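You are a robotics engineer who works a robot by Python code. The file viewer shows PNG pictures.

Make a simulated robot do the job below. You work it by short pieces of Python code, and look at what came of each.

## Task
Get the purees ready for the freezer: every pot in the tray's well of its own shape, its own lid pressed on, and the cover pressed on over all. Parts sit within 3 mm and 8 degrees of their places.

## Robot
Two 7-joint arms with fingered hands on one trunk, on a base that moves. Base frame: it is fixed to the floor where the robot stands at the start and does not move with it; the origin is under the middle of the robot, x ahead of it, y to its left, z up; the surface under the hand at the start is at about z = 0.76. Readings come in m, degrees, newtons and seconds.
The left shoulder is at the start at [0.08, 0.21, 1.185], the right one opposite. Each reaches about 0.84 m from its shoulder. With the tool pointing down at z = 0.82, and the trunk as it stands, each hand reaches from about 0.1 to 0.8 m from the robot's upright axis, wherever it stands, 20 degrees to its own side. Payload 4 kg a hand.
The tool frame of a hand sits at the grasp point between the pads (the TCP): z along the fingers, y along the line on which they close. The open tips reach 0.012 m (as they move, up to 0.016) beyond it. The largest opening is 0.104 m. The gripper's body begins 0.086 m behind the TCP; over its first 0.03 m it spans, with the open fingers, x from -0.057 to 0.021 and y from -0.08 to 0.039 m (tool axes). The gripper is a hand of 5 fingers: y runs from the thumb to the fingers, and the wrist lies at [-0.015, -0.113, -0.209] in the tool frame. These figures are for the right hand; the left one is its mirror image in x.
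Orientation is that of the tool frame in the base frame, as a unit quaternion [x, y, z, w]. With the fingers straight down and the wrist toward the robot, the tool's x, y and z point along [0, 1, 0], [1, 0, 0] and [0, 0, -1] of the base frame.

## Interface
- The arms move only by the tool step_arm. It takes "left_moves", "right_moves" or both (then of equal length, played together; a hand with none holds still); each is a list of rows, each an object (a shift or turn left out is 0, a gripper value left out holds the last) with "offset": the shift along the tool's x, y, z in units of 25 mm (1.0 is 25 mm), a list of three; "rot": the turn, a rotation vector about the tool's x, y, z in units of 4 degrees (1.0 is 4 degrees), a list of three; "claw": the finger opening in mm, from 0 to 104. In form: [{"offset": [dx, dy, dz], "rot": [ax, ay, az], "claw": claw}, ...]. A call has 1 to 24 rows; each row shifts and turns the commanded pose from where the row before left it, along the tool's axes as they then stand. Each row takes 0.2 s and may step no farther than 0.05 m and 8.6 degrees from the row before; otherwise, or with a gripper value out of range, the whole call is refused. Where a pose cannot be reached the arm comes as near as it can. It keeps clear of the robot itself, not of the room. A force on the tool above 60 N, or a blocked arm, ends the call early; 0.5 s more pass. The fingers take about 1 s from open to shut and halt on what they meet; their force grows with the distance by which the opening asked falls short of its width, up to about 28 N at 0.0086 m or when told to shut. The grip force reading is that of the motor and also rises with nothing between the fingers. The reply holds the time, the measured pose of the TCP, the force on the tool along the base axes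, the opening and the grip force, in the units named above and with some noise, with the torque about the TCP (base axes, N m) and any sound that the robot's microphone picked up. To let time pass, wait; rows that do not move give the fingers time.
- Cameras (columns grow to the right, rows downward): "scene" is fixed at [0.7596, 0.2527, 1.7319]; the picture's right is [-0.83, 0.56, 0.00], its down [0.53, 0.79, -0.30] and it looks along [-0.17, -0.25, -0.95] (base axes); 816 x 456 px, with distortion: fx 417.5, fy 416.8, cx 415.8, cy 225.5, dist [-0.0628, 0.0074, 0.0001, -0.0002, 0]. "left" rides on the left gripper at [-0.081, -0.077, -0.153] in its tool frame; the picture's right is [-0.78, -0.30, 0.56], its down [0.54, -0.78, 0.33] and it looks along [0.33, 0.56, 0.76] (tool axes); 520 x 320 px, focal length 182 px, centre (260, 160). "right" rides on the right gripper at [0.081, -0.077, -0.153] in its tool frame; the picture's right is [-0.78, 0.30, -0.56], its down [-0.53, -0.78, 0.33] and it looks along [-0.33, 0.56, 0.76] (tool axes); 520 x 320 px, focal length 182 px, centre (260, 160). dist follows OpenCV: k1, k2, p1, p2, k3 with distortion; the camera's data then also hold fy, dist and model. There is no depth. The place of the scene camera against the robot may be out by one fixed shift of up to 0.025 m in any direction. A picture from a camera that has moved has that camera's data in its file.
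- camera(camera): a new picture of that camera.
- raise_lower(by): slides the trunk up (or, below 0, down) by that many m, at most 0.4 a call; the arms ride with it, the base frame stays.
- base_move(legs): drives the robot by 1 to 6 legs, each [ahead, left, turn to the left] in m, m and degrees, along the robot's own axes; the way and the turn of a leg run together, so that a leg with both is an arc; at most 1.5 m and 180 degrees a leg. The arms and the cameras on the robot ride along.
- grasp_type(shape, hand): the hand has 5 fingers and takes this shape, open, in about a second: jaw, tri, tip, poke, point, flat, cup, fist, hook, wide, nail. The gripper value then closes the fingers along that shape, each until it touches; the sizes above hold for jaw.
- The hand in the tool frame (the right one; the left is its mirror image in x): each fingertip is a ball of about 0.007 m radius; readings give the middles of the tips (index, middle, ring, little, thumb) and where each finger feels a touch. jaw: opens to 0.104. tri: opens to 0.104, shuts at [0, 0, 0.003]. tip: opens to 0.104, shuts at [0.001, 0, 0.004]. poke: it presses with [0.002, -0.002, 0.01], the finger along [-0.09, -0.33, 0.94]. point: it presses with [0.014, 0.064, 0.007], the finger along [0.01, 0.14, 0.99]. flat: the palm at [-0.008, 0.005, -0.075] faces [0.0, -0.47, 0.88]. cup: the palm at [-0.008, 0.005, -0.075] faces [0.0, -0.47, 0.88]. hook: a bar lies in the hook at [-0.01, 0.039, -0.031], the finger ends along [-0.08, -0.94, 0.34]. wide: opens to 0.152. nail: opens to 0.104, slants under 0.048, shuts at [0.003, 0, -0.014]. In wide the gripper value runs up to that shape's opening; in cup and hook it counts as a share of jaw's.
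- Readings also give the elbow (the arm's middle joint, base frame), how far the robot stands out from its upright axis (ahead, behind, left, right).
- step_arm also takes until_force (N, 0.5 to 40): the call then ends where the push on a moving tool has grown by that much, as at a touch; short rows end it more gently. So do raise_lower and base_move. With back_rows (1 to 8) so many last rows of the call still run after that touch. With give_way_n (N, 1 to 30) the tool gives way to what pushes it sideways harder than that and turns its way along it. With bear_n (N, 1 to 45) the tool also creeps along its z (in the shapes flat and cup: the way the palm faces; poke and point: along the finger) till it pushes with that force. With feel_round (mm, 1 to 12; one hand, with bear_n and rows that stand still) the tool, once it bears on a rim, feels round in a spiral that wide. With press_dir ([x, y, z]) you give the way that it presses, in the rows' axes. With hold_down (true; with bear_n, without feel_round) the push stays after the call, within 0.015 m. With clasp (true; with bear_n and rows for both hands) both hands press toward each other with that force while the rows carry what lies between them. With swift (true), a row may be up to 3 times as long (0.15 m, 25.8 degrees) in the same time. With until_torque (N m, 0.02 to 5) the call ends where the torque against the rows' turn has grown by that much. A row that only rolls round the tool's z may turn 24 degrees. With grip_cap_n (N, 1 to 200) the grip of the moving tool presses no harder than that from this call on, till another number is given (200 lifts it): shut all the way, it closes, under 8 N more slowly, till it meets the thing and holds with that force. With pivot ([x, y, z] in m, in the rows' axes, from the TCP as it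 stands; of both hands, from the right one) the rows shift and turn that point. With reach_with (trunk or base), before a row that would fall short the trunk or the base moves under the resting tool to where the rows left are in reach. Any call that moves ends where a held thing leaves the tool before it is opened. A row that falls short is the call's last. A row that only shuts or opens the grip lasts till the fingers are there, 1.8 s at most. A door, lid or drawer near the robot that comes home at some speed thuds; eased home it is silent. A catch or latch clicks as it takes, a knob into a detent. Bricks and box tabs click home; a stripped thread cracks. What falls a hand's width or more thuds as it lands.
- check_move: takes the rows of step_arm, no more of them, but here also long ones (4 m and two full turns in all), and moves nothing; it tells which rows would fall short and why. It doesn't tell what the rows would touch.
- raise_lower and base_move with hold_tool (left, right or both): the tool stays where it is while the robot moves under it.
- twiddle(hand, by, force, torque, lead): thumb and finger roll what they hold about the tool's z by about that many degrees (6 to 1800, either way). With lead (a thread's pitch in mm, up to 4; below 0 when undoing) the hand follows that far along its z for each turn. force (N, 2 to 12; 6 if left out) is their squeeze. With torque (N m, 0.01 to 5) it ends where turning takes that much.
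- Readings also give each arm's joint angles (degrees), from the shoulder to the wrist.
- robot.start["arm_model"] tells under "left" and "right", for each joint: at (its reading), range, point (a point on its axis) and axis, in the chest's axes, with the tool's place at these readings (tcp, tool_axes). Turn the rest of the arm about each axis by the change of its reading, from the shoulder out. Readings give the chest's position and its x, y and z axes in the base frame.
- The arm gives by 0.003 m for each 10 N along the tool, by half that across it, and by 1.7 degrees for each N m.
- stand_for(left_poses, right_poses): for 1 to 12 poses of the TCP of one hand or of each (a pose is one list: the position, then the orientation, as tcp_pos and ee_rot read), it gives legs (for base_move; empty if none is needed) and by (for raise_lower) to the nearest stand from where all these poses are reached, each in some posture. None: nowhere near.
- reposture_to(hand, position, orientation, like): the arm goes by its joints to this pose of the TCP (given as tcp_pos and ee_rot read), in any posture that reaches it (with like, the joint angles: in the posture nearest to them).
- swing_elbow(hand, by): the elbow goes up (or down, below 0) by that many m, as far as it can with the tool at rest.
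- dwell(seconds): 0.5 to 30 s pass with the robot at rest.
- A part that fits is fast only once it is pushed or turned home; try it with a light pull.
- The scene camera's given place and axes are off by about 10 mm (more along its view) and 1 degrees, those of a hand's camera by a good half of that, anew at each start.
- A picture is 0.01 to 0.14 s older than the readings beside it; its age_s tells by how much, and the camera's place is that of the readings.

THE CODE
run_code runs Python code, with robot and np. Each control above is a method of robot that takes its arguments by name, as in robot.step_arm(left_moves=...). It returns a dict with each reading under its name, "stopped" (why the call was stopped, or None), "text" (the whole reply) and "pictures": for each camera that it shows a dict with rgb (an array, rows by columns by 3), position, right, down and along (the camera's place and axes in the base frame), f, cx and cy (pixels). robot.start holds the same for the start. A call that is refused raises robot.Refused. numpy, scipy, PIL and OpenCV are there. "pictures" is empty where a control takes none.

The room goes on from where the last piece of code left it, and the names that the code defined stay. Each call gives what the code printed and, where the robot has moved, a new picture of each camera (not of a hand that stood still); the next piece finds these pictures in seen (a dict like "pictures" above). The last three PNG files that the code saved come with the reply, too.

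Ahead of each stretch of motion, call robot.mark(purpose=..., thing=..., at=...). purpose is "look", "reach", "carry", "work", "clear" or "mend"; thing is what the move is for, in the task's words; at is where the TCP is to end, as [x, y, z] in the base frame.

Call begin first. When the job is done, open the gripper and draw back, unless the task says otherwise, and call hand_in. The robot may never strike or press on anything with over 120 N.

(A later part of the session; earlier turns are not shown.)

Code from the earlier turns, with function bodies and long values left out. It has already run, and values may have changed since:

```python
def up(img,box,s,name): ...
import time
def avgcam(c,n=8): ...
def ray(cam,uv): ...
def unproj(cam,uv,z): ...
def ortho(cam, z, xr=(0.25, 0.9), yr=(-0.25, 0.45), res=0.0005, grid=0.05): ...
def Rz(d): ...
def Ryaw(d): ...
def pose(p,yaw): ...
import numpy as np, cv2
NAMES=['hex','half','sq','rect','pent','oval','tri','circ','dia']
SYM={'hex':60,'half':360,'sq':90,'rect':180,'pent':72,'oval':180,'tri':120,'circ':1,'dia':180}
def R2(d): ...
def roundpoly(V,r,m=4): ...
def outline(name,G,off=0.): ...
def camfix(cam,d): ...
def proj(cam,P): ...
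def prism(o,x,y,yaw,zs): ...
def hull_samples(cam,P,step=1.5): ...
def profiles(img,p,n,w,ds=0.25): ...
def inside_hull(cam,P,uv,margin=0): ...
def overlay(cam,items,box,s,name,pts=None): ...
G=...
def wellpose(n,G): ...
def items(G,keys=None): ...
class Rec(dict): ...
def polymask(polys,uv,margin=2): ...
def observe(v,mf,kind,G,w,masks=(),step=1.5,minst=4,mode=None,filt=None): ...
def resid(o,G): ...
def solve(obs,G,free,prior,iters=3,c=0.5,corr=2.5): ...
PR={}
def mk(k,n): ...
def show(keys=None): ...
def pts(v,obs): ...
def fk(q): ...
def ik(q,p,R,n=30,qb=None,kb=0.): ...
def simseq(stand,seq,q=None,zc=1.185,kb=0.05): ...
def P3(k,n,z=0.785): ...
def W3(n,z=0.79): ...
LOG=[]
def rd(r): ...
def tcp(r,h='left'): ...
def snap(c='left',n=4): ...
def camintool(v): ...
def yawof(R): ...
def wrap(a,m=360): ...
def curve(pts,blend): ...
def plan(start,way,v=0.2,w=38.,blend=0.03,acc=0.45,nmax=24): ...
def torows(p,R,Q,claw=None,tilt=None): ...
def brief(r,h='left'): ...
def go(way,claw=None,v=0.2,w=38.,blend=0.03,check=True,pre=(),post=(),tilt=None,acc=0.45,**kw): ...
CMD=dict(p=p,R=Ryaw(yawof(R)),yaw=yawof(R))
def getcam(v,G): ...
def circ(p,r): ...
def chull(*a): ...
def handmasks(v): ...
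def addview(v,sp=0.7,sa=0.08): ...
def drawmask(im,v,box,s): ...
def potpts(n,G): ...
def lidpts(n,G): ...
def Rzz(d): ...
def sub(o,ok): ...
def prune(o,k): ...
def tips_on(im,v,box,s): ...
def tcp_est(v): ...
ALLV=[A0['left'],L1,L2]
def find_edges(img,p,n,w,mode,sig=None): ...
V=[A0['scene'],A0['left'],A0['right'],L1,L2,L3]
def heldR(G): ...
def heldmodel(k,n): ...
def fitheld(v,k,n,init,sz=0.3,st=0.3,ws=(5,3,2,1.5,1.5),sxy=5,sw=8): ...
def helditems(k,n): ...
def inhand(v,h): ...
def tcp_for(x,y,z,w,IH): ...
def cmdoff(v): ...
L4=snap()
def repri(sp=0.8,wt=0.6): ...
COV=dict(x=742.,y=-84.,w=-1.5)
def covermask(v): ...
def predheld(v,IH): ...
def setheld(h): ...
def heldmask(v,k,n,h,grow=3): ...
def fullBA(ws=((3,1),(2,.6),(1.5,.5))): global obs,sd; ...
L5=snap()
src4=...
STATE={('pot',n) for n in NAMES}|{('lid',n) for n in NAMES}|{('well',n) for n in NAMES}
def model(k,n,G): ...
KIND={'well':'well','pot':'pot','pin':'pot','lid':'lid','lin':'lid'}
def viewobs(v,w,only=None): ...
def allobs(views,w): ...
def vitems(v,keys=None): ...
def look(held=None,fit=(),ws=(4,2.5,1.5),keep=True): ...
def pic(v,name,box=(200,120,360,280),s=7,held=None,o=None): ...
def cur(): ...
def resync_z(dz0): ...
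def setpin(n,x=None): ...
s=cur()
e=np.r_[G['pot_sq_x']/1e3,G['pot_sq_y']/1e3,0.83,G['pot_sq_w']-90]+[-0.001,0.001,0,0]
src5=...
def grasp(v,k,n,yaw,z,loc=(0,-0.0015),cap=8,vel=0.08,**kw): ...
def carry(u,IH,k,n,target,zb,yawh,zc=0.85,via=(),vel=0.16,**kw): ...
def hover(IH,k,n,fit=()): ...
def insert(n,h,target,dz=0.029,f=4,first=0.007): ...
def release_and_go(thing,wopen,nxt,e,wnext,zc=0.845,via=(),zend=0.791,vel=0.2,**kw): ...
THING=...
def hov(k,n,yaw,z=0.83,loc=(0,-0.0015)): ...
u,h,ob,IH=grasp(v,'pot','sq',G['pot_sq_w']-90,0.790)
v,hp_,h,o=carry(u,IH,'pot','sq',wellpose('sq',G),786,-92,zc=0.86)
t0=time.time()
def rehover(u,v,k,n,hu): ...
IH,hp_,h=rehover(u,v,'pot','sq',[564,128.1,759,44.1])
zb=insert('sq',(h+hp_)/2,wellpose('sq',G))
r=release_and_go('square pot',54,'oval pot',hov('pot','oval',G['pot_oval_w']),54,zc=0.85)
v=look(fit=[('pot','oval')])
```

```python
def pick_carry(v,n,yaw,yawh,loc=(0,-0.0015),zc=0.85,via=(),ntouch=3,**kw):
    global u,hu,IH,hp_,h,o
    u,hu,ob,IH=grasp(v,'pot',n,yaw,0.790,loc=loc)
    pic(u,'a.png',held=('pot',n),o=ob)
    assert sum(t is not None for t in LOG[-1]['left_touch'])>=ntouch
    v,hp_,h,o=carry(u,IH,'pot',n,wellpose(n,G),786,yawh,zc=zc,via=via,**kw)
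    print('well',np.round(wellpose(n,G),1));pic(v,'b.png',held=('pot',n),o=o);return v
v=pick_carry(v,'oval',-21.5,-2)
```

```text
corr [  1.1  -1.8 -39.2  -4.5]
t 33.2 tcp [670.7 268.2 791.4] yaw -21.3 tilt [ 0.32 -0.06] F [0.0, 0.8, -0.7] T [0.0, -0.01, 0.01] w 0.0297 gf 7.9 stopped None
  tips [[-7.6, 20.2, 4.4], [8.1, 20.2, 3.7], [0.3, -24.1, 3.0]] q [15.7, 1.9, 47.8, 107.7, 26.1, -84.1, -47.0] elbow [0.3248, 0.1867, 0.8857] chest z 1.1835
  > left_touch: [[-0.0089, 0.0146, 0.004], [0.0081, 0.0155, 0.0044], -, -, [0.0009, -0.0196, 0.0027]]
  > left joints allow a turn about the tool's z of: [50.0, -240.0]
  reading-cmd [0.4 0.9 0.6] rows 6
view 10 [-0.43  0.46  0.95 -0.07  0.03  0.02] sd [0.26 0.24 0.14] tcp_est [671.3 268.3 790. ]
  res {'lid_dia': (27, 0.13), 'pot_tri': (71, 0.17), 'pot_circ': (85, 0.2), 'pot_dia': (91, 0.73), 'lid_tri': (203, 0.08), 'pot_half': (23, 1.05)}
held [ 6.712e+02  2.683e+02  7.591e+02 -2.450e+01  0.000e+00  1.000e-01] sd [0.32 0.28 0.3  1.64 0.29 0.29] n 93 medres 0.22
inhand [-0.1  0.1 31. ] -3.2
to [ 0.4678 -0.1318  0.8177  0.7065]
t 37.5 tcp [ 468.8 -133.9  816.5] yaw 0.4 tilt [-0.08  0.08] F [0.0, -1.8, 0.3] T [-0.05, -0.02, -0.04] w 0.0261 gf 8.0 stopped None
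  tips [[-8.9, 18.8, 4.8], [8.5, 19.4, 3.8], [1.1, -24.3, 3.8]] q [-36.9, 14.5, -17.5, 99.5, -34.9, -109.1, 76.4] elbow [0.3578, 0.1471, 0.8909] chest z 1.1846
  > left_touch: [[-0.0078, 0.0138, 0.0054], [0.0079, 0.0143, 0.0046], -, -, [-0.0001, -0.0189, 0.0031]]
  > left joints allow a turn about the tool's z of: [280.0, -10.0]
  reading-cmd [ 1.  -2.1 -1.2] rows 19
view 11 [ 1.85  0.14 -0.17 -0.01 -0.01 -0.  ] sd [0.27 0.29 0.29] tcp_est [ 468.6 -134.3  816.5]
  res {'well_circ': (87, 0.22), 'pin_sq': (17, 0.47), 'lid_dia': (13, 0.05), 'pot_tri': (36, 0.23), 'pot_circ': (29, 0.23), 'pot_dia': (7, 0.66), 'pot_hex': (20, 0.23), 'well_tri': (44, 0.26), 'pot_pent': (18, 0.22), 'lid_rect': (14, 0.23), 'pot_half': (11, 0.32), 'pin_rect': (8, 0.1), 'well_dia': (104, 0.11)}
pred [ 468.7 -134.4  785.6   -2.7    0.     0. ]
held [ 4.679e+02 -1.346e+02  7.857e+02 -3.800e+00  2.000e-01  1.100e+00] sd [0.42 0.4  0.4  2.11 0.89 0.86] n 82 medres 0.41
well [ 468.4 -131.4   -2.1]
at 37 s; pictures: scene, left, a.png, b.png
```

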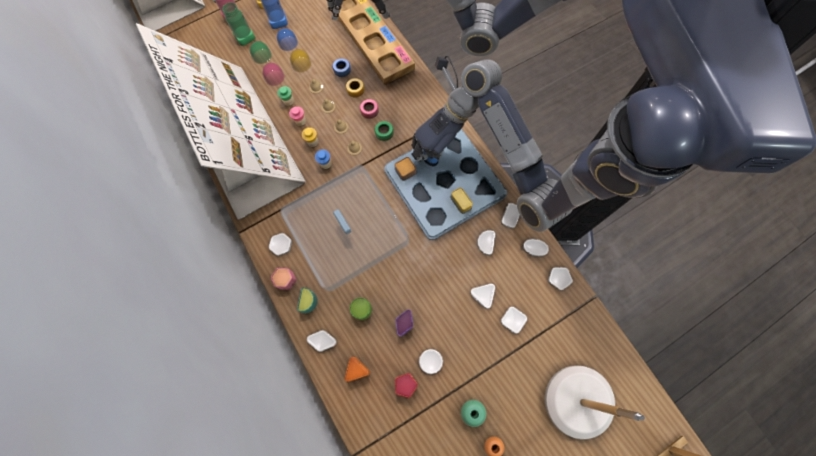

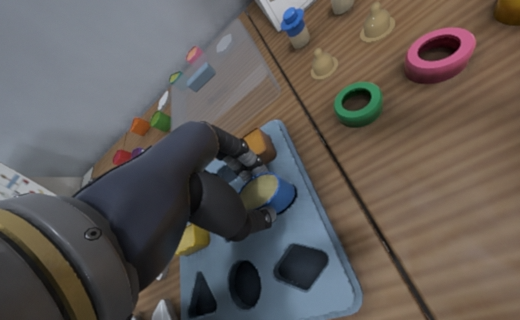

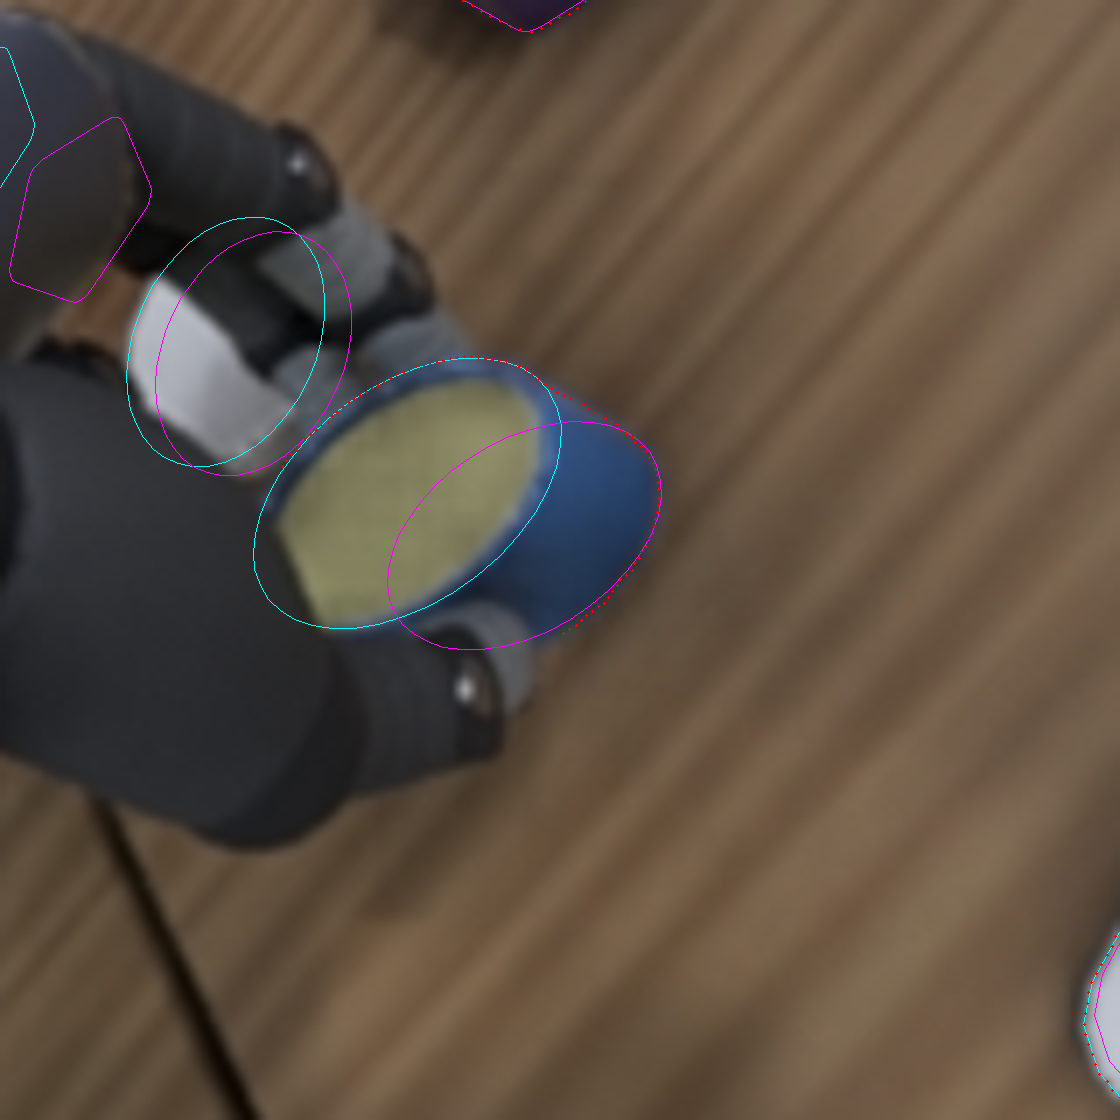

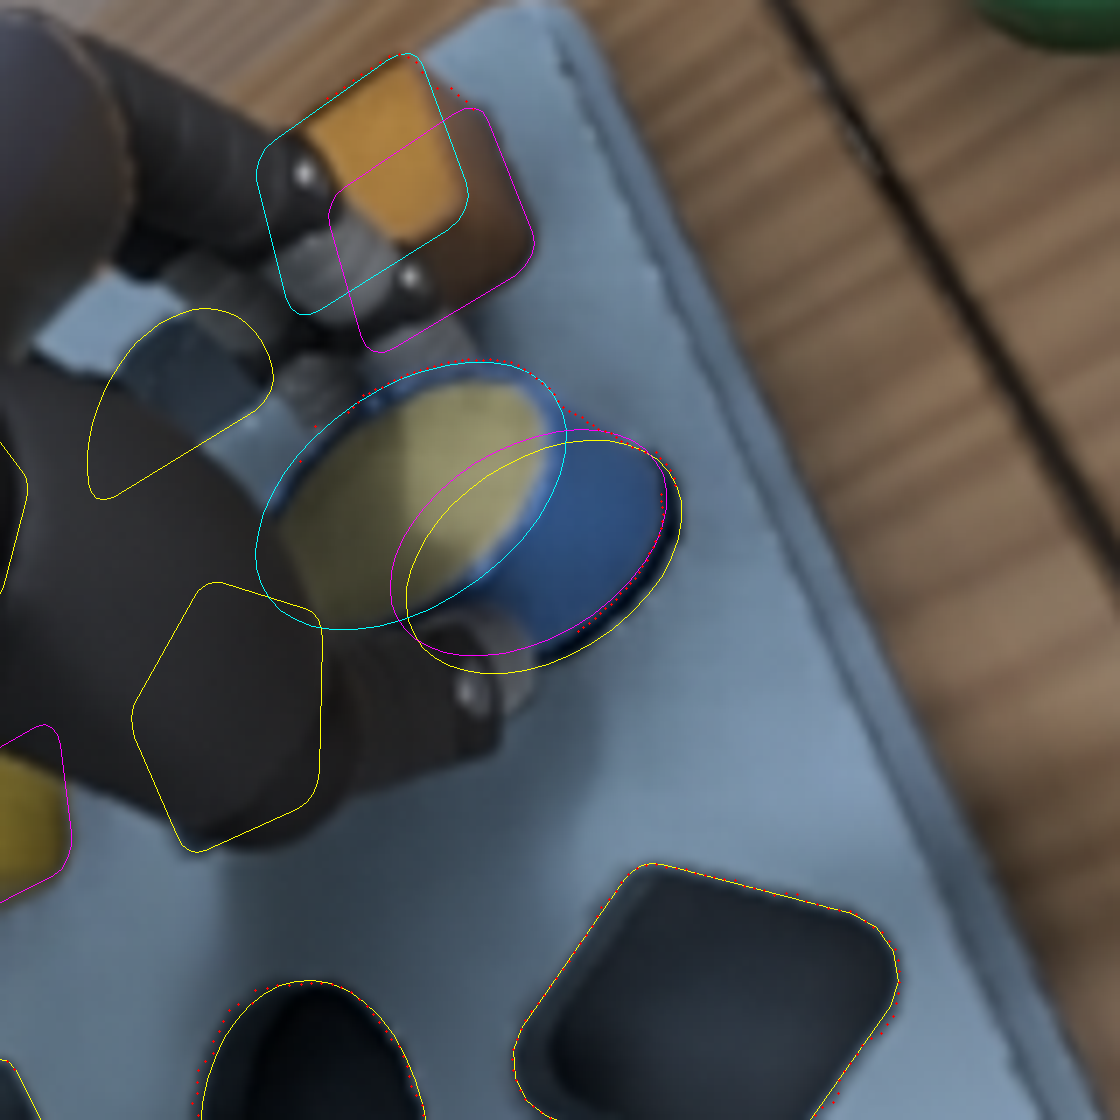

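```python
zb=insert('oval',(h+hp_)/2,wellpose('oval',G),first=0.005)
assert zb<7.5
setpin('oval')
r=release_and_go('oval pot',44,'diamond pot',hov('pot','dia',G['pot_dia_w']-30,loc=(0.0036,-0.0015)),56,zc=0.85)
v=look(fit=[('pot','dia')]);pic(v,'a.png',(160,0,520,320),4)
```

```text
corr [0.08 3.07 0.   1.12]
t 39.0 tcp [ 468.  -130.3  803.7] yaw 1.8 tilt [0.16 0.33] F [-0.2, 0.0, -0.1] T [-0.01, 0.02, -0.01] w 0.0274 gf 8.5 stopped stopped in row 5 (left hand): the force on the tool changed by as much as was asked; the commanded pose now lies on the row's line, as far along as the tool got
  tips [[-9.5, 19.4, 3.8], [8.7, 19.4, 4.0], [0.2, -24.8, 2.5]] q [-36.9, 13.5, -17.3, 98.3, -34.9, -108.1, 78.4] elbow [0.3582, 0.1568, 0.8907] chest z 1.1845
  > left_touch: [[-0.0095, 0.014, 0.0036], [0.008, 0.0137, 0.0036], -, -, [0.0002, -0.0189, 0.0032]]
  > left joints allow a turn about the tool's z of: [290.0, -10.0]
  > stopped in row 5 (left hand): the force on the tool changed by as much as was asked; the commanded pose now lies on the row's line, as far along as the tool got
  reading-cmd [ 0.1 -1.5 15. ] rows 7
BOTTOM z 772.8 above table 13.8
Traceback (most recent call last):
  File "code24", line 3, in <module>
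    assert zb<7.5
           ^^^^^^
AssertionError
at 39 s; pictures: scene, left
```

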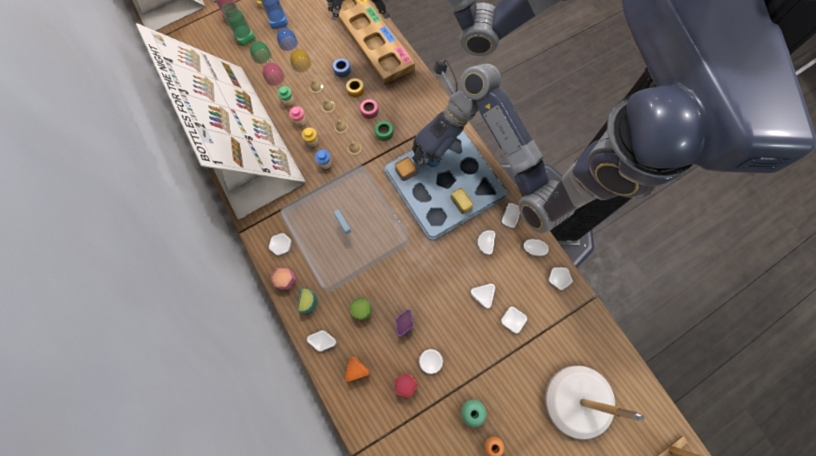

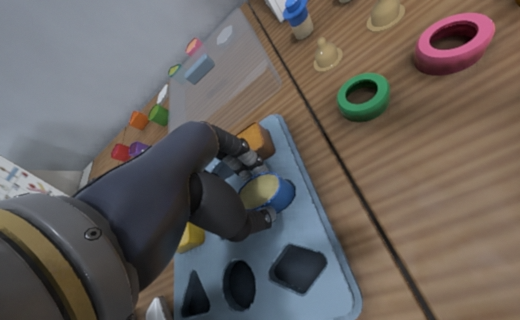

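```python
vprev=v
v,hp_,h,o=hover(IH,'pot','oval');print(np.round(wellpose('oval',G),1))
pic(v,'a.png',(225,140,325,240),13,held=('pot','oval'),o=o)
up(v['rgb'],(225,140,325,240),13,'b.png')
up(vprev['rgb'],(225,140,325,240),13,'c.png')
```

```text
view 12 [ 1.11 -0.89 -0.74  0.01 -0.02 -0.01] sd [0.25 0.27 0.26] tcp_est [ 469.5 -131.6  804.6]
  res {'well_circ': (90, 0.23), 'pin_sq': (23, 0.36), 'lid_dia': (13, 0.02), 'pot_tri': (36, 0.19), 'pot_circ': (30, 0.22), 'pot_dia': (17, 0.71), 'pot_hex': (20, 0.46), 'well_tri': (46, 0.25), 'pot_pent': (23, 0.23), 'lid_rect': (17, 0.4), 'pot_half': (10, 0.35), 'well_dia': (108, 0.13)}
pred [ 469.5 -131.5  773.7   -1.3    0.     0. ]
held [ 4.690e+02 -1.330e+02  7.738e+02 -3.500e+00 -1.000e-01  6.000e-01] sd [0.41 0.39 0.4  1.98 0.87 0.83] n 81 medres 0.27
[ 468.4 -131.4   -2.1]
at 39 s; pictures: a.png, b.png, c.png
```

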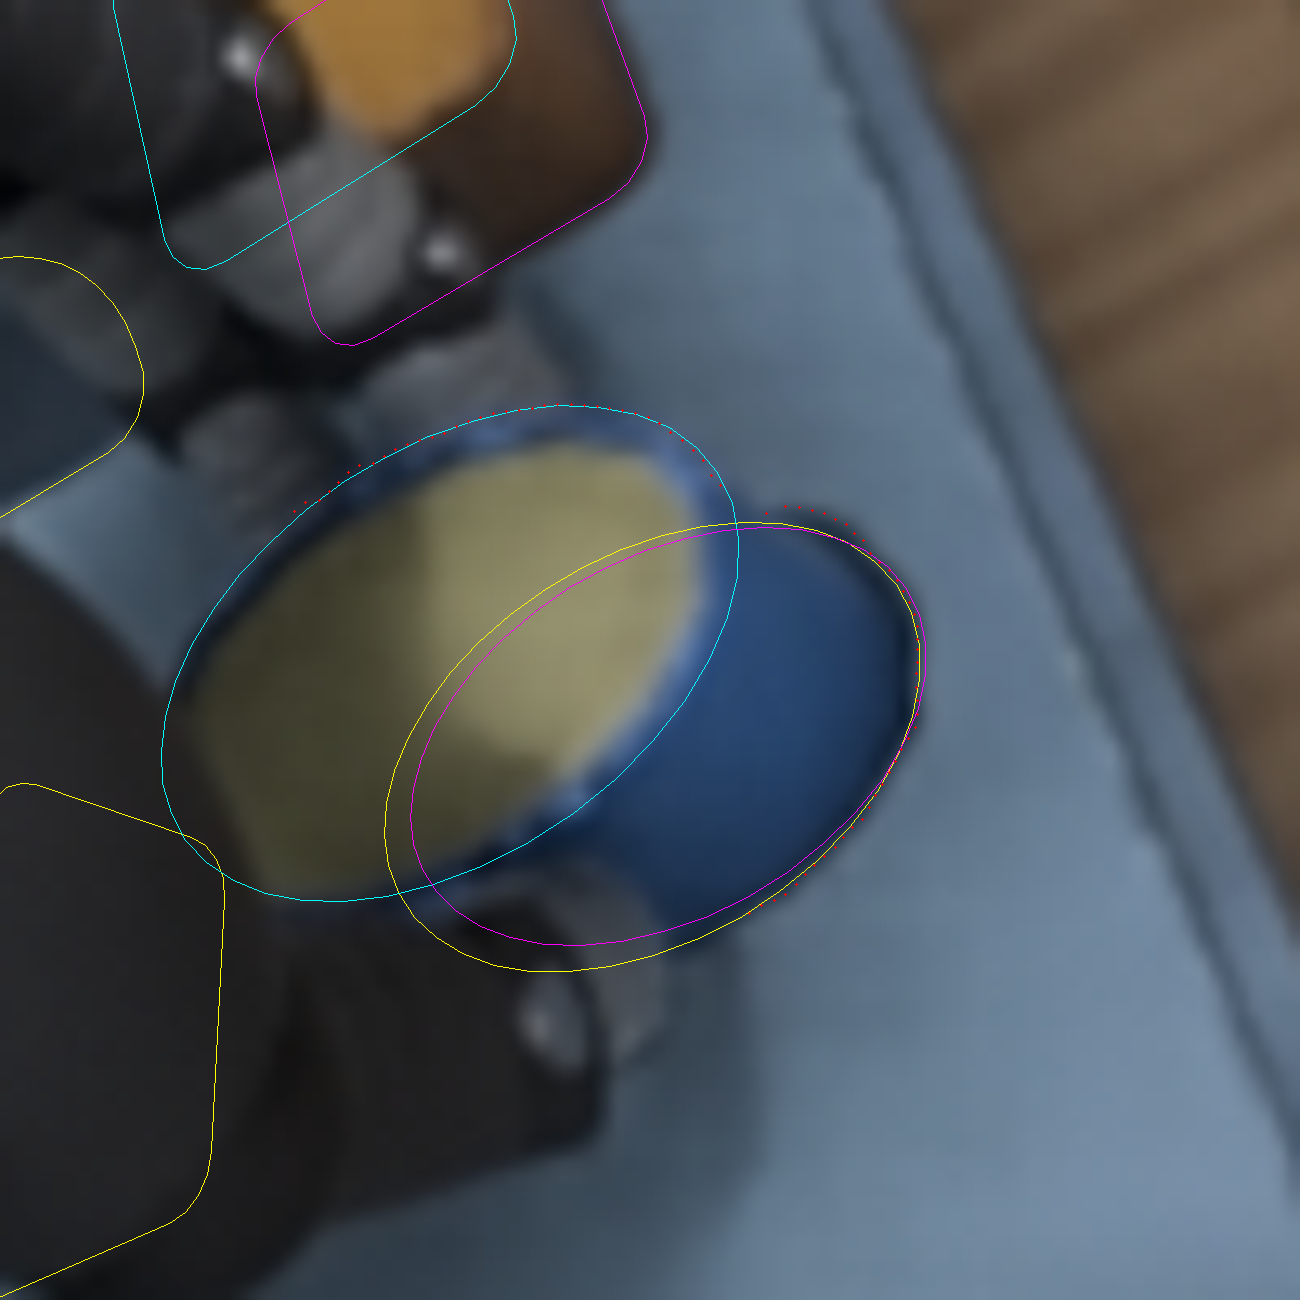

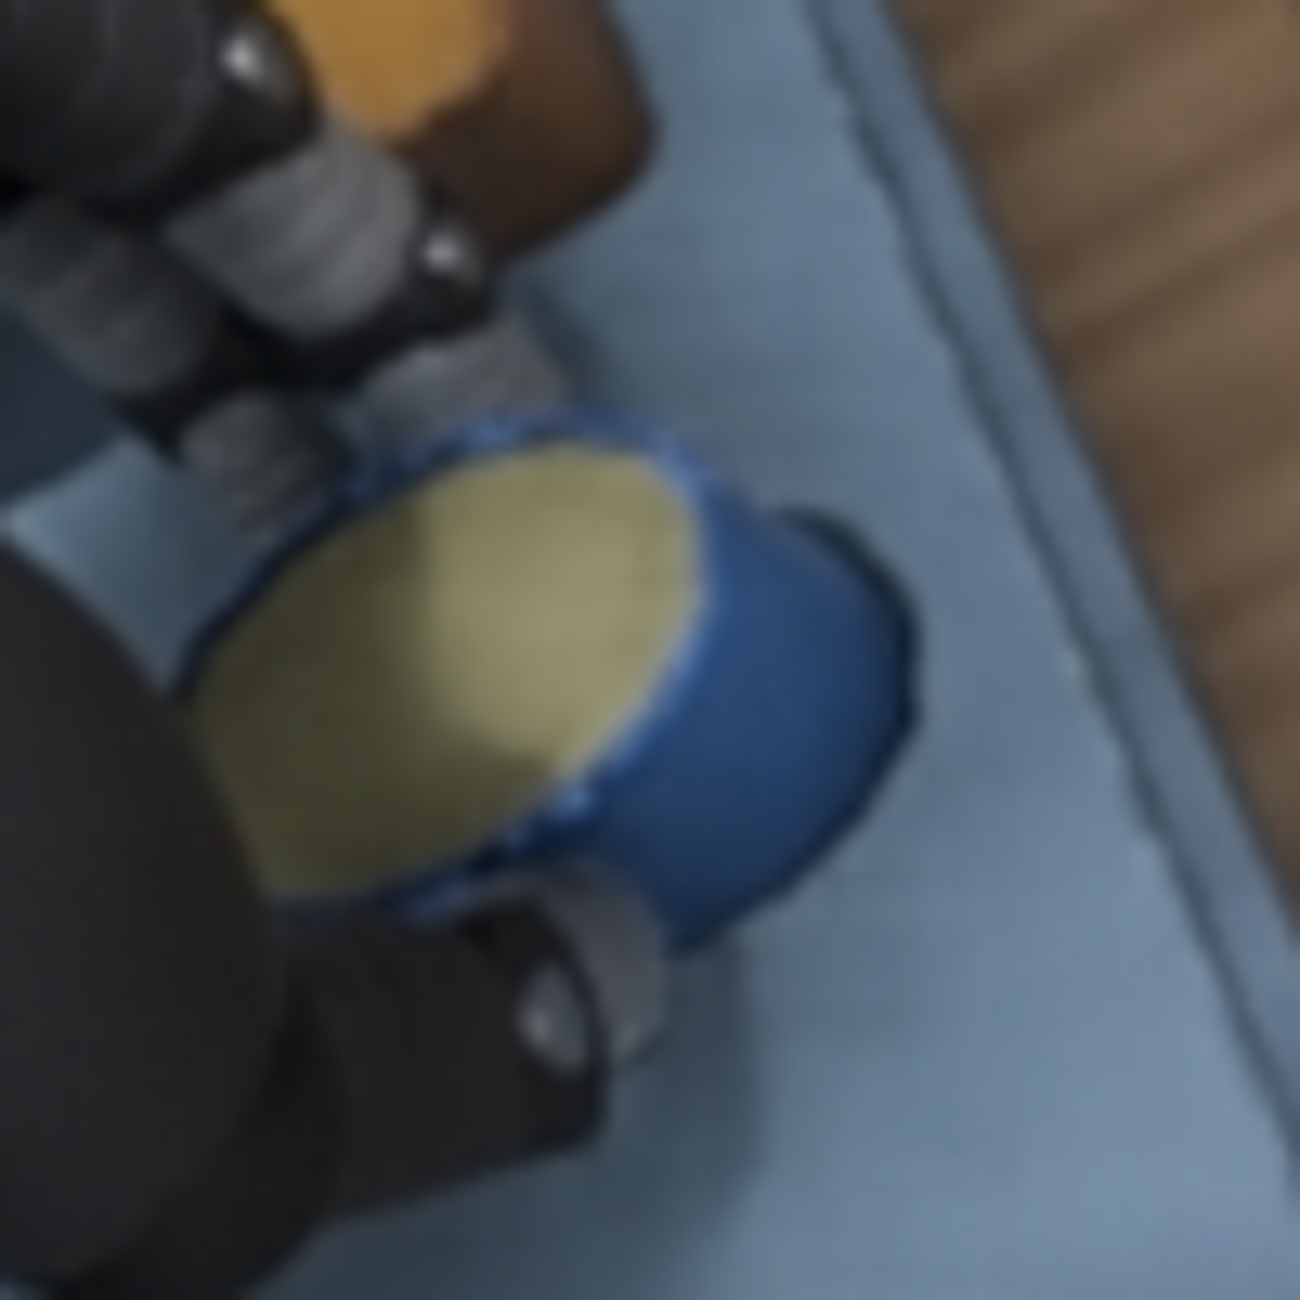

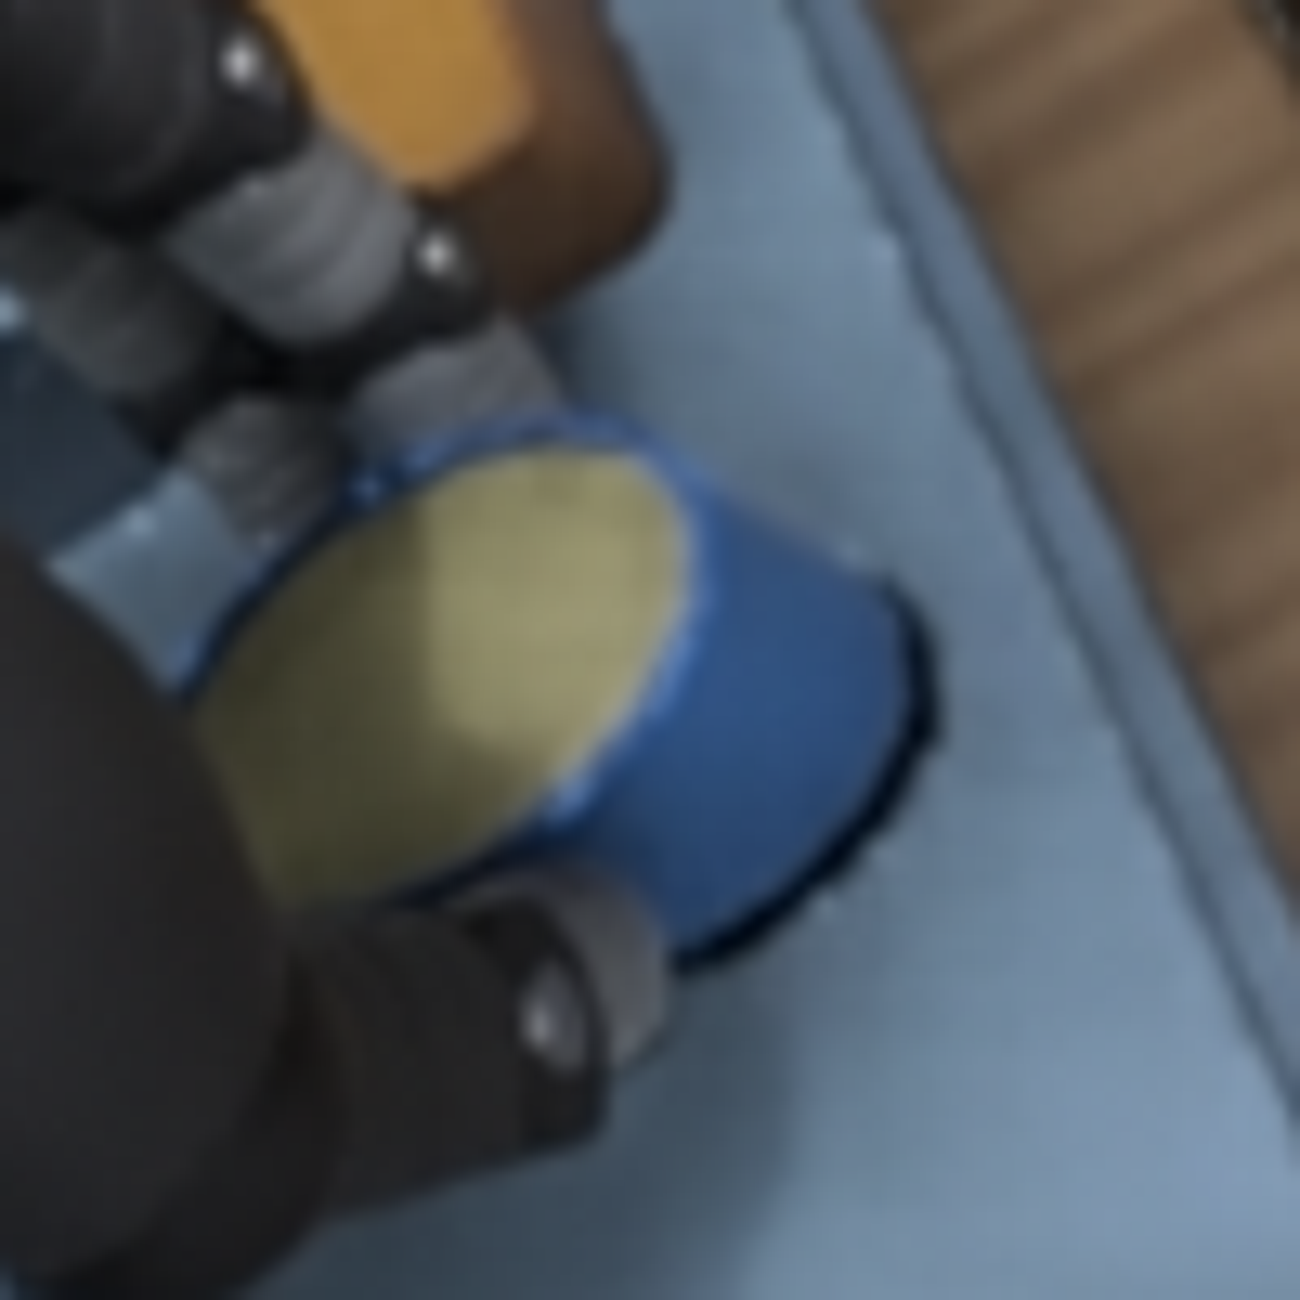

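```python
G['wall']=2.2;G['pd']=2.5;PR['wall']=(2.2,1);PR['pd']=(2.5,2)
def purmodel(n,v,posef):
    """inner outline of the pot as seen from v: rim on the near side, puree level on the far side"""
    R,t=posef(G);o=outline(n,G,-G['wall']);E=np.roll(o,-1,0)-np.roll(o,1,0);nn=np.c_[E[:,1],-E[:,0]]
    c=R.T@(getcam(v,G)['position']-t)*1e3;near=np.sum(nn*(c[:2]-o),1)>0
    def f(G):
        R,t=posef(G);o=outline(n,G,-G['wall'])
        return np.c_[o,G['hp']-G['pd']*(~near)]*1e-3@R.T+t
    return f
def heldpose(G):
    R=heldR(G);c=np.array([0,0,G['hp']-8])*1e-3;return R,c-R@c+np.array([G['h_x'],G['h_y'],G['h_z']])*1e-3
def tablepose(k,n): return lambda G:(Rzz(G[f'{k}_{n}_w']),np.array([G[f'{k}_{n}_x'],G[f'{k}_{n}_y'],G['zt']+(G['zf'] if k=='pin' else 0)])*1e-3)
PURDIR={'oval':np.array([-.6,-.4,1.]),'half':np.array([-1.,-.3,.6]),'hex':np.array([0.2,-1.,0.6]),'dia':np.array([-.5,0,1.])}
v9=[x for x in ALLV if x['id']==9][0]
for w in(3,2,1.5):
    o1=observe(v9,purmodel('oval',v9,tablepose('pot','oval')),'pur',G,w,mode=PURDIR['oval'],step=1.)
    o2=observe(v9,mk('pot','oval'),'pot',G,w,step=1.)
    s=solve([o1,o2],G,['wall','pd','pot_oval_x','pot_oval_y','pot_oval_w'],PR)
print({k:(round(G[k],2),round(x,2)) for k,x in s.items()},np.median(np.abs(resid(o1,G))))
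def fitpur(v,n,init,sz=0.3,st=0.5):
    setheld(init);vv=dict(v);vv['mask']=v['thumb']
    pr={'h_x':(init[0],5),'h_y':(init[1],5),'h_z':(init[2],sz),'h_w':(init[3],8),'h_a':(0,st),'h_b':(0,st)}
    for w in(3,2,1.5):
        o=observe(vv,purmodel(n,v,heldpose),'pur',G,w,mode=PURDIR[n],step=1.);s=solve([o],G,list(pr),pr)
    out=np.array([G['h_'+c] for c in 'xyzwab']);print('pur',np.round(out,1),np.round(list(s.values()),2),len(o['q']),np.median(np.abs(resid(o,G))));return out,o
fitpur(u,'oval',hu);fitpur(vprev,'oval',predheld(vprev,IH))
h2,o=fitpur(v,'oval',hp_)
overlay(getcam(v,G),vitems(v)+helditems('pot','oval')+[(o['mf'](G),(255,255,255))],(225,140,325,240),13,'a.png',o['q']);
overlay(getcam(v9,G),vitems(v9)+[(o1['mf'](G),(255,255,255))],(245,165,325,235),13,'b.png',np.vstack([o1['q'],o2['q']]));
```

```text
{'wall': (np.float64(2.5), 0.25), 'pd': (np.float64(1.35), 0.91), 'pot_oval_x': (np.float64(669.09), 0.26), 'pot_oval_y': (np.float64(269.35), 0.24), 'pot_oval_w': (np.float64(-21.52), 1.25)} 0.1270802409581851
pur [ 6.710e+02  2.690e+02  7.591e+02 -2.290e+01 -0.000e+00 -1.000e-01] [0.3  0.29 0.3  1.53 0.5  0.49] 66 0.08657040714701927
pur [ 467.6 -133.9  785.5   -1.1   -0.    -0. ] [0.29 0.3  0.3  1.57 0.5  0.49] 67 0.1241616654366592
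pur [ 469.  -132.1  773.7   -3.5    0.    -0. ] [0.27 0.31 0.3  1.49 0.5  0.48] 70 0.11655492142952838
at 39 s; pictures: a.png, b.png
```

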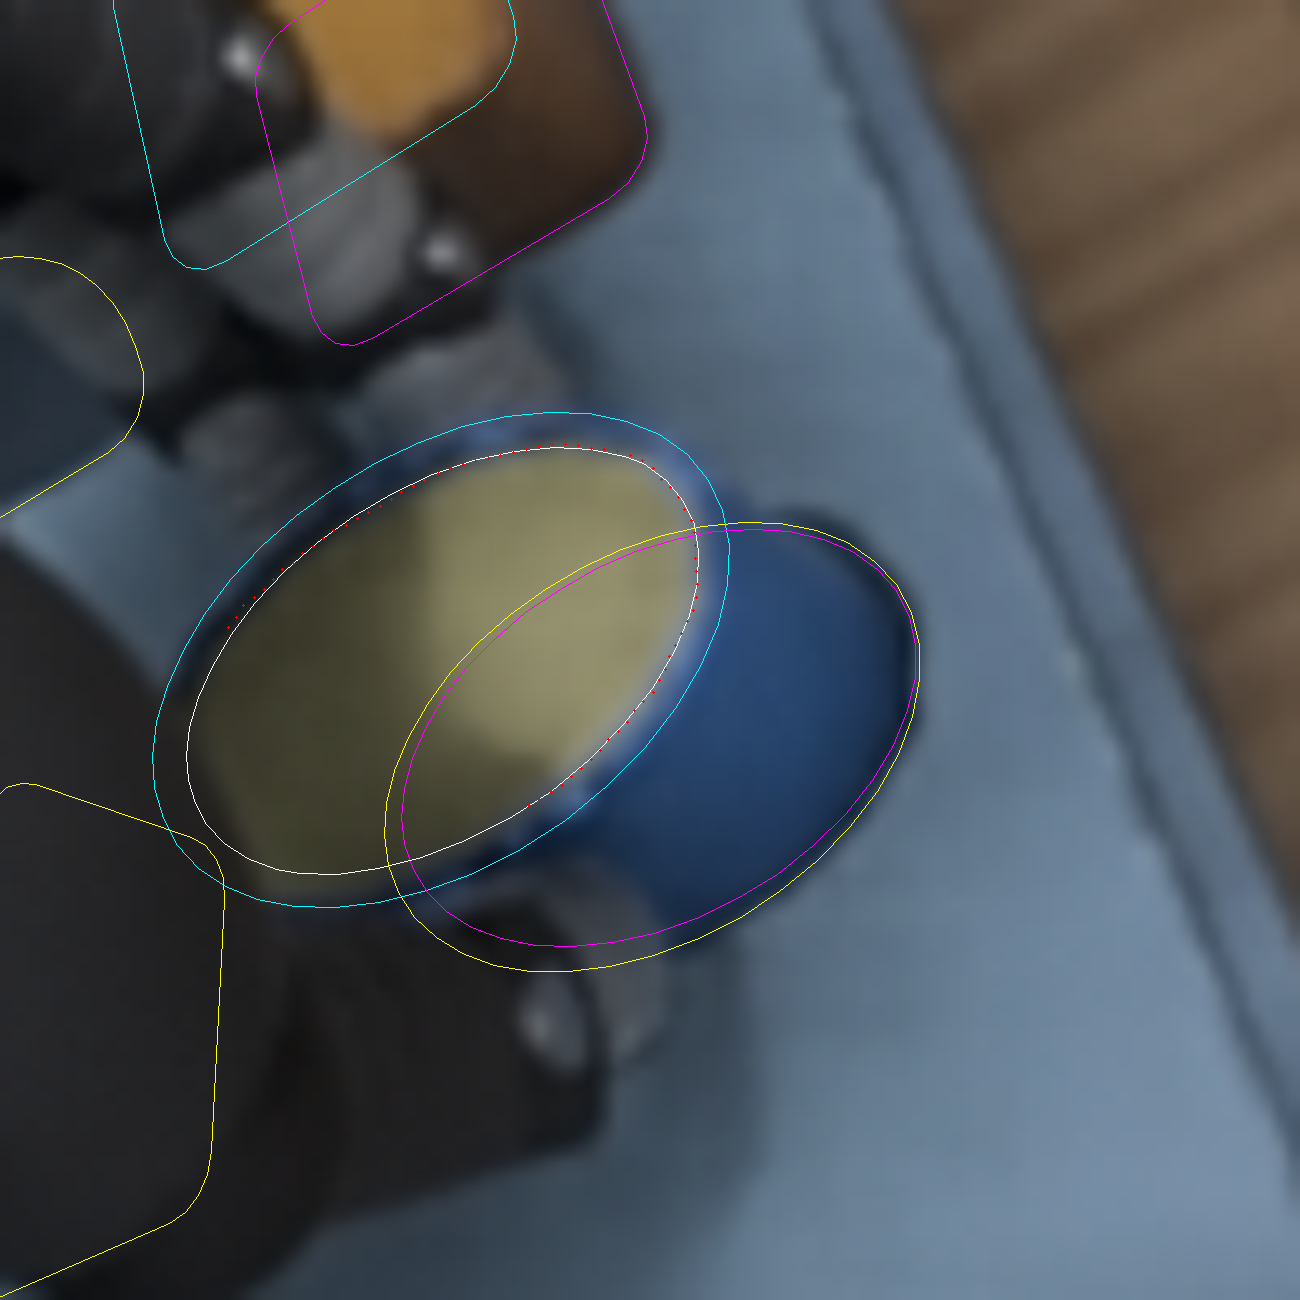

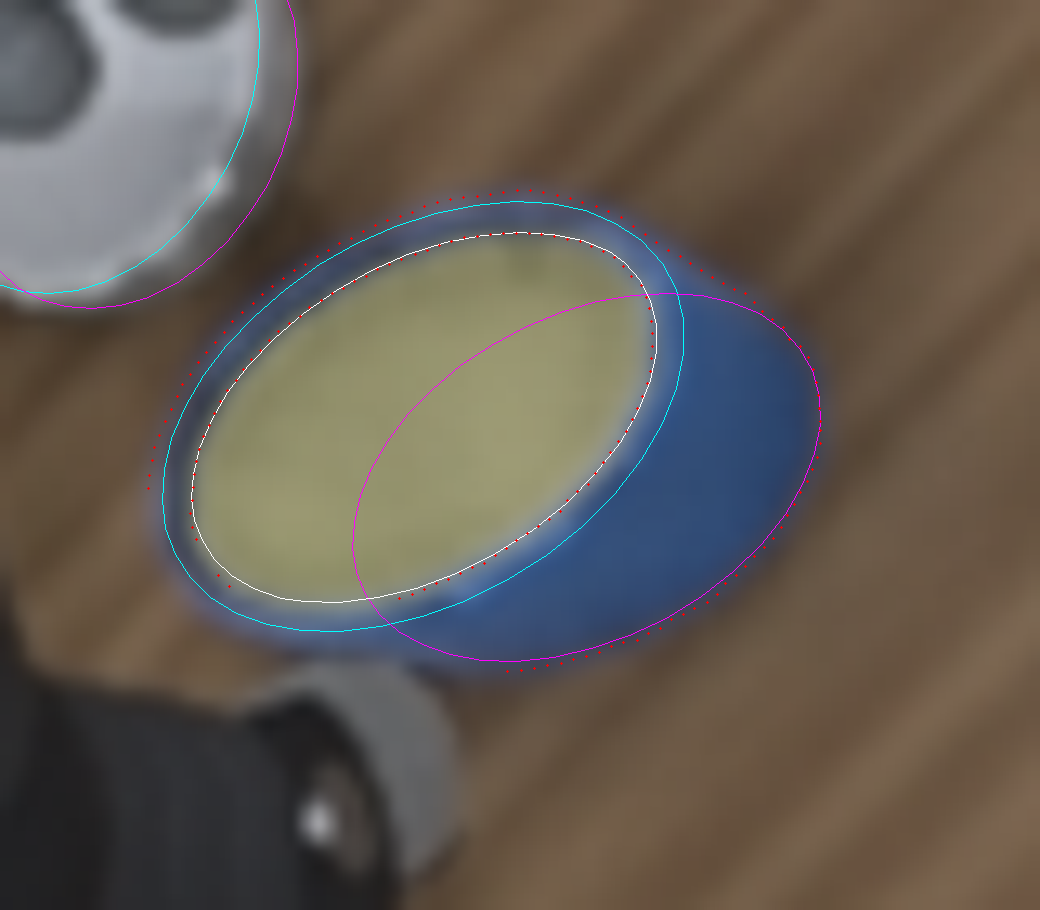

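```python
robot.mark(purpose='carry',thing='oval pot',at=[0.468,-0.131,0.795])
s=cur();z0=tcp(LOG[-1])[0][2];dz0=z0-s[2]
r=go([s+[0,-0.0003,-0.014,0]],v=0.02,acc=0.2,until_force=6)
if r['stopped']:resync_z(dz0)
print('bottom above table',h2[2]-(z0-tcp(r)[0][2])*1e3-G['zt'])
v=look(held=('pot','oval',IH));h3,o=fitpur(v,'oval',predheld(v,IH),sz=1.5)
up(v['rgb'],(225,140,325,240),13,'b.png')
```

```text
t 40.2 tcp [ 470.4 -131.5  802.7] yaw 1.7 tilt [0.08 0.24] F [0.7, -1.7, 1.6] T [0.0, -0.02, -0.04] w 0.0278 gf 8.4 stopped stopped in row 4 (left hand): the force on the tool changed by as much as was asked; the commanded pose now lies on the row's line, as far along as the tool got
  tips [[-8.8, 18.8, 5.5], [8.7, 19.4, 4.0], [0.2, -23.2, 2.9]] q [-36.8, 13.3, -17.2, 97.9, -34.9, -107.4, 78.7] elbow [0.3569, 0.1565, 0.8916] chest z 1.1846
  > left_touch: [[-0.008, 0.0157, 0.0042], [0.0077, 0.0146, 0.003], -, -, [-0.0016, -0.0192, 0.0033]]
  > left joints allow a turn about the tool's z of: [290.0, -10.0]
  > stopped in row 4 (left hand): the force on the tool changed by as much as was asked; the commanded pose now lies on the row's line, as far along as the tool got
  reading-cmd [ 2.5 -2.4 11.8] rows 5
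bottom above table 13.690315743415226
view 13 [ 0.77 -0.96  0.02 -0.01 -0.06 -0.07] sd [0.25 0.27 0.26] tcp_est [ 470.1 -132.8  802. ]
  res {'well_circ': (87, 0.2), 'pin_sq': (22, 0.46), 'lid_dia': (12, 0.05), 'pot_tri': (36, 0.19), 'pot_circ': (30, 0.23), 'pot_dia': (19, 0.71), 'pot_hex': (20, 0.44), 'well_tri': (40, 0.24), 'pot_pent': (24, 0.2), 'lid_rect': (13, 0.43), 'pot_half': (11, 0.53), 'well_dia': (110, 0.11)}
pur [ 4.700e+02 -1.348e+02  7.712e+02 -5.000e+00  1.000e-01 -0.000e+00] [0.85 0.56 1.41 1.64 0.49 0.49] 67 0.12640040832482752
at 40 s; pictures: scene, b.png
```

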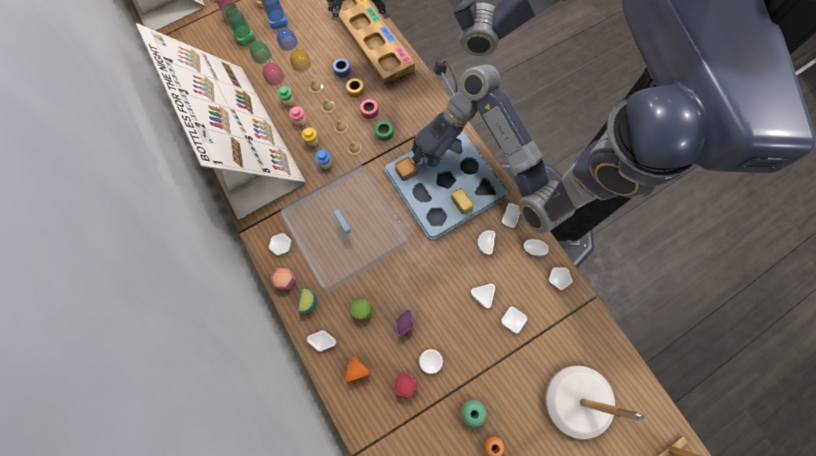

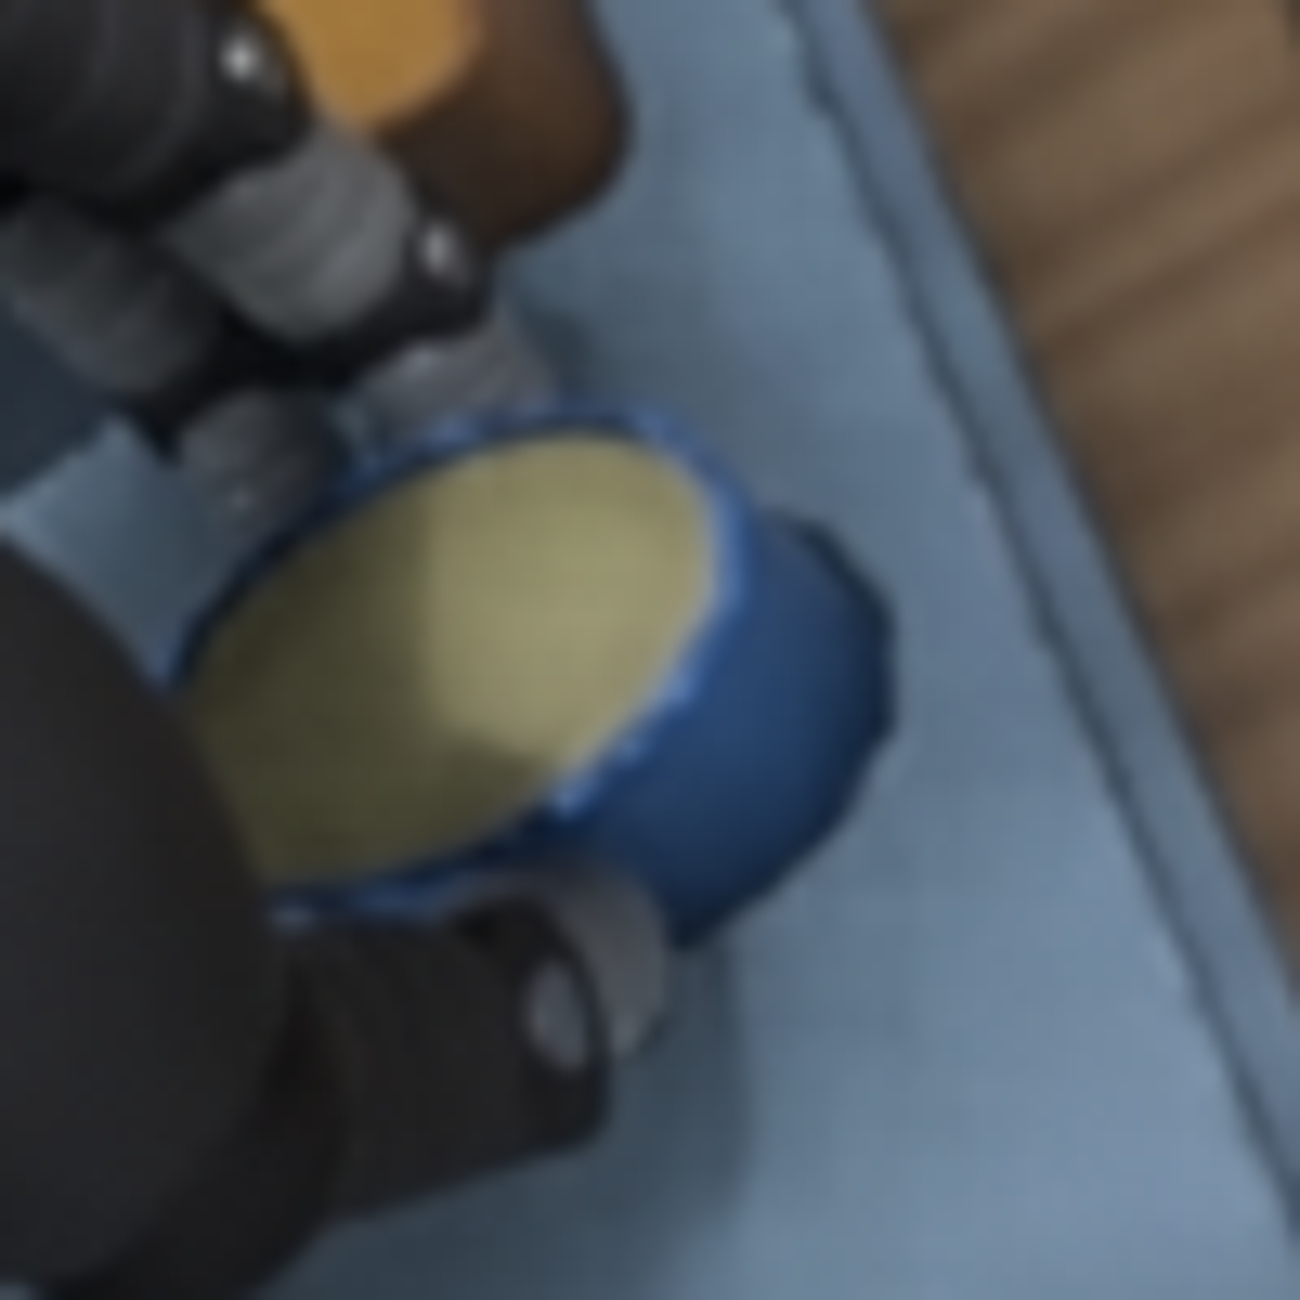

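```python
def fit6(v,n,init,sz=0.7,st=6,sil=True,bottom=True,silmode=None):
    setheld(init);vv=dict(v);vv['mask']=v['thumb']
    pr={'h_x':(init[0],5),'h_y':(init[1],5),'h_z':(init[2],sz),'h_w':(init[3],8),'h_a':(0,st),'h_b':(0,st)}
    for w in(3,2,1.5,1.5):
        ob=[observe(vv,purmodel(n,v,heldpose),'pur',G,w,mode=PURDIR[n],step=1.)];ob[0]['sig']=0.25
        if sil:
            o=observe(vv,heldmodel('pot',n),'pot',G,w,step=1.,mode=silmode);m=len(potpts(n,G))//2
            if not bottom:o=sub(o,(o['i']<m)|(o['j']<m))
            ob.append(o)
        s=solve(ob,G,list(pr),pr)
    out=np.array([G['h_'+c] for c in 'xyzwab']);R,t=heldpose(G)
    print('6dof',np.round(out,1),np.round(list(s.values()),2),'bottom centre',np.round(t*1e3,1));return out,ob
np.set_printoptions(suppress=True,linewidth=160)
v12=[x for x in ALLV if x['id']==12][0]
for vv,nm,bt in[(vprev,'a.png',True),(v12,'b.png',False),(v,'c.png',False)]:
    h6,ob=fit6(vv,'oval',predheld(vv,IH),bottom=bt,silmode=np.array([1.,.3,-1.]))
    overlay(getcam(vv,G),vitems(vv)+helditems('pot','oval')+[(ob[0]['mf'](G),(255,255,255))],(230,160,310,230),15,nm,np.vstack([x['q'] for x in ob]))
```

```text
6dof [ 467.4 -133.7  786.     0.7    1.8    0.1] [0.4  0.25 0.64 1.06 0.67 0.62] bottom centre [ 467.3 -132.8  786. ]
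6dof [ 469.  -131.8  773.8   -1.5    1.    -1.4] [0.43 0.62 0.69 2.47 1.77 1.33] bottom centre [ 469.7 -131.4  773.8]
6dof [ 470.1 -133.5  771.1   -0.     4.6   -1.9] [0.43 0.53 0.69 2.31 1.48 1.77] bottom centre [ 471.1 -131.3  771.2]
at 40 s; pictures: a.png, b.png, c.png
```

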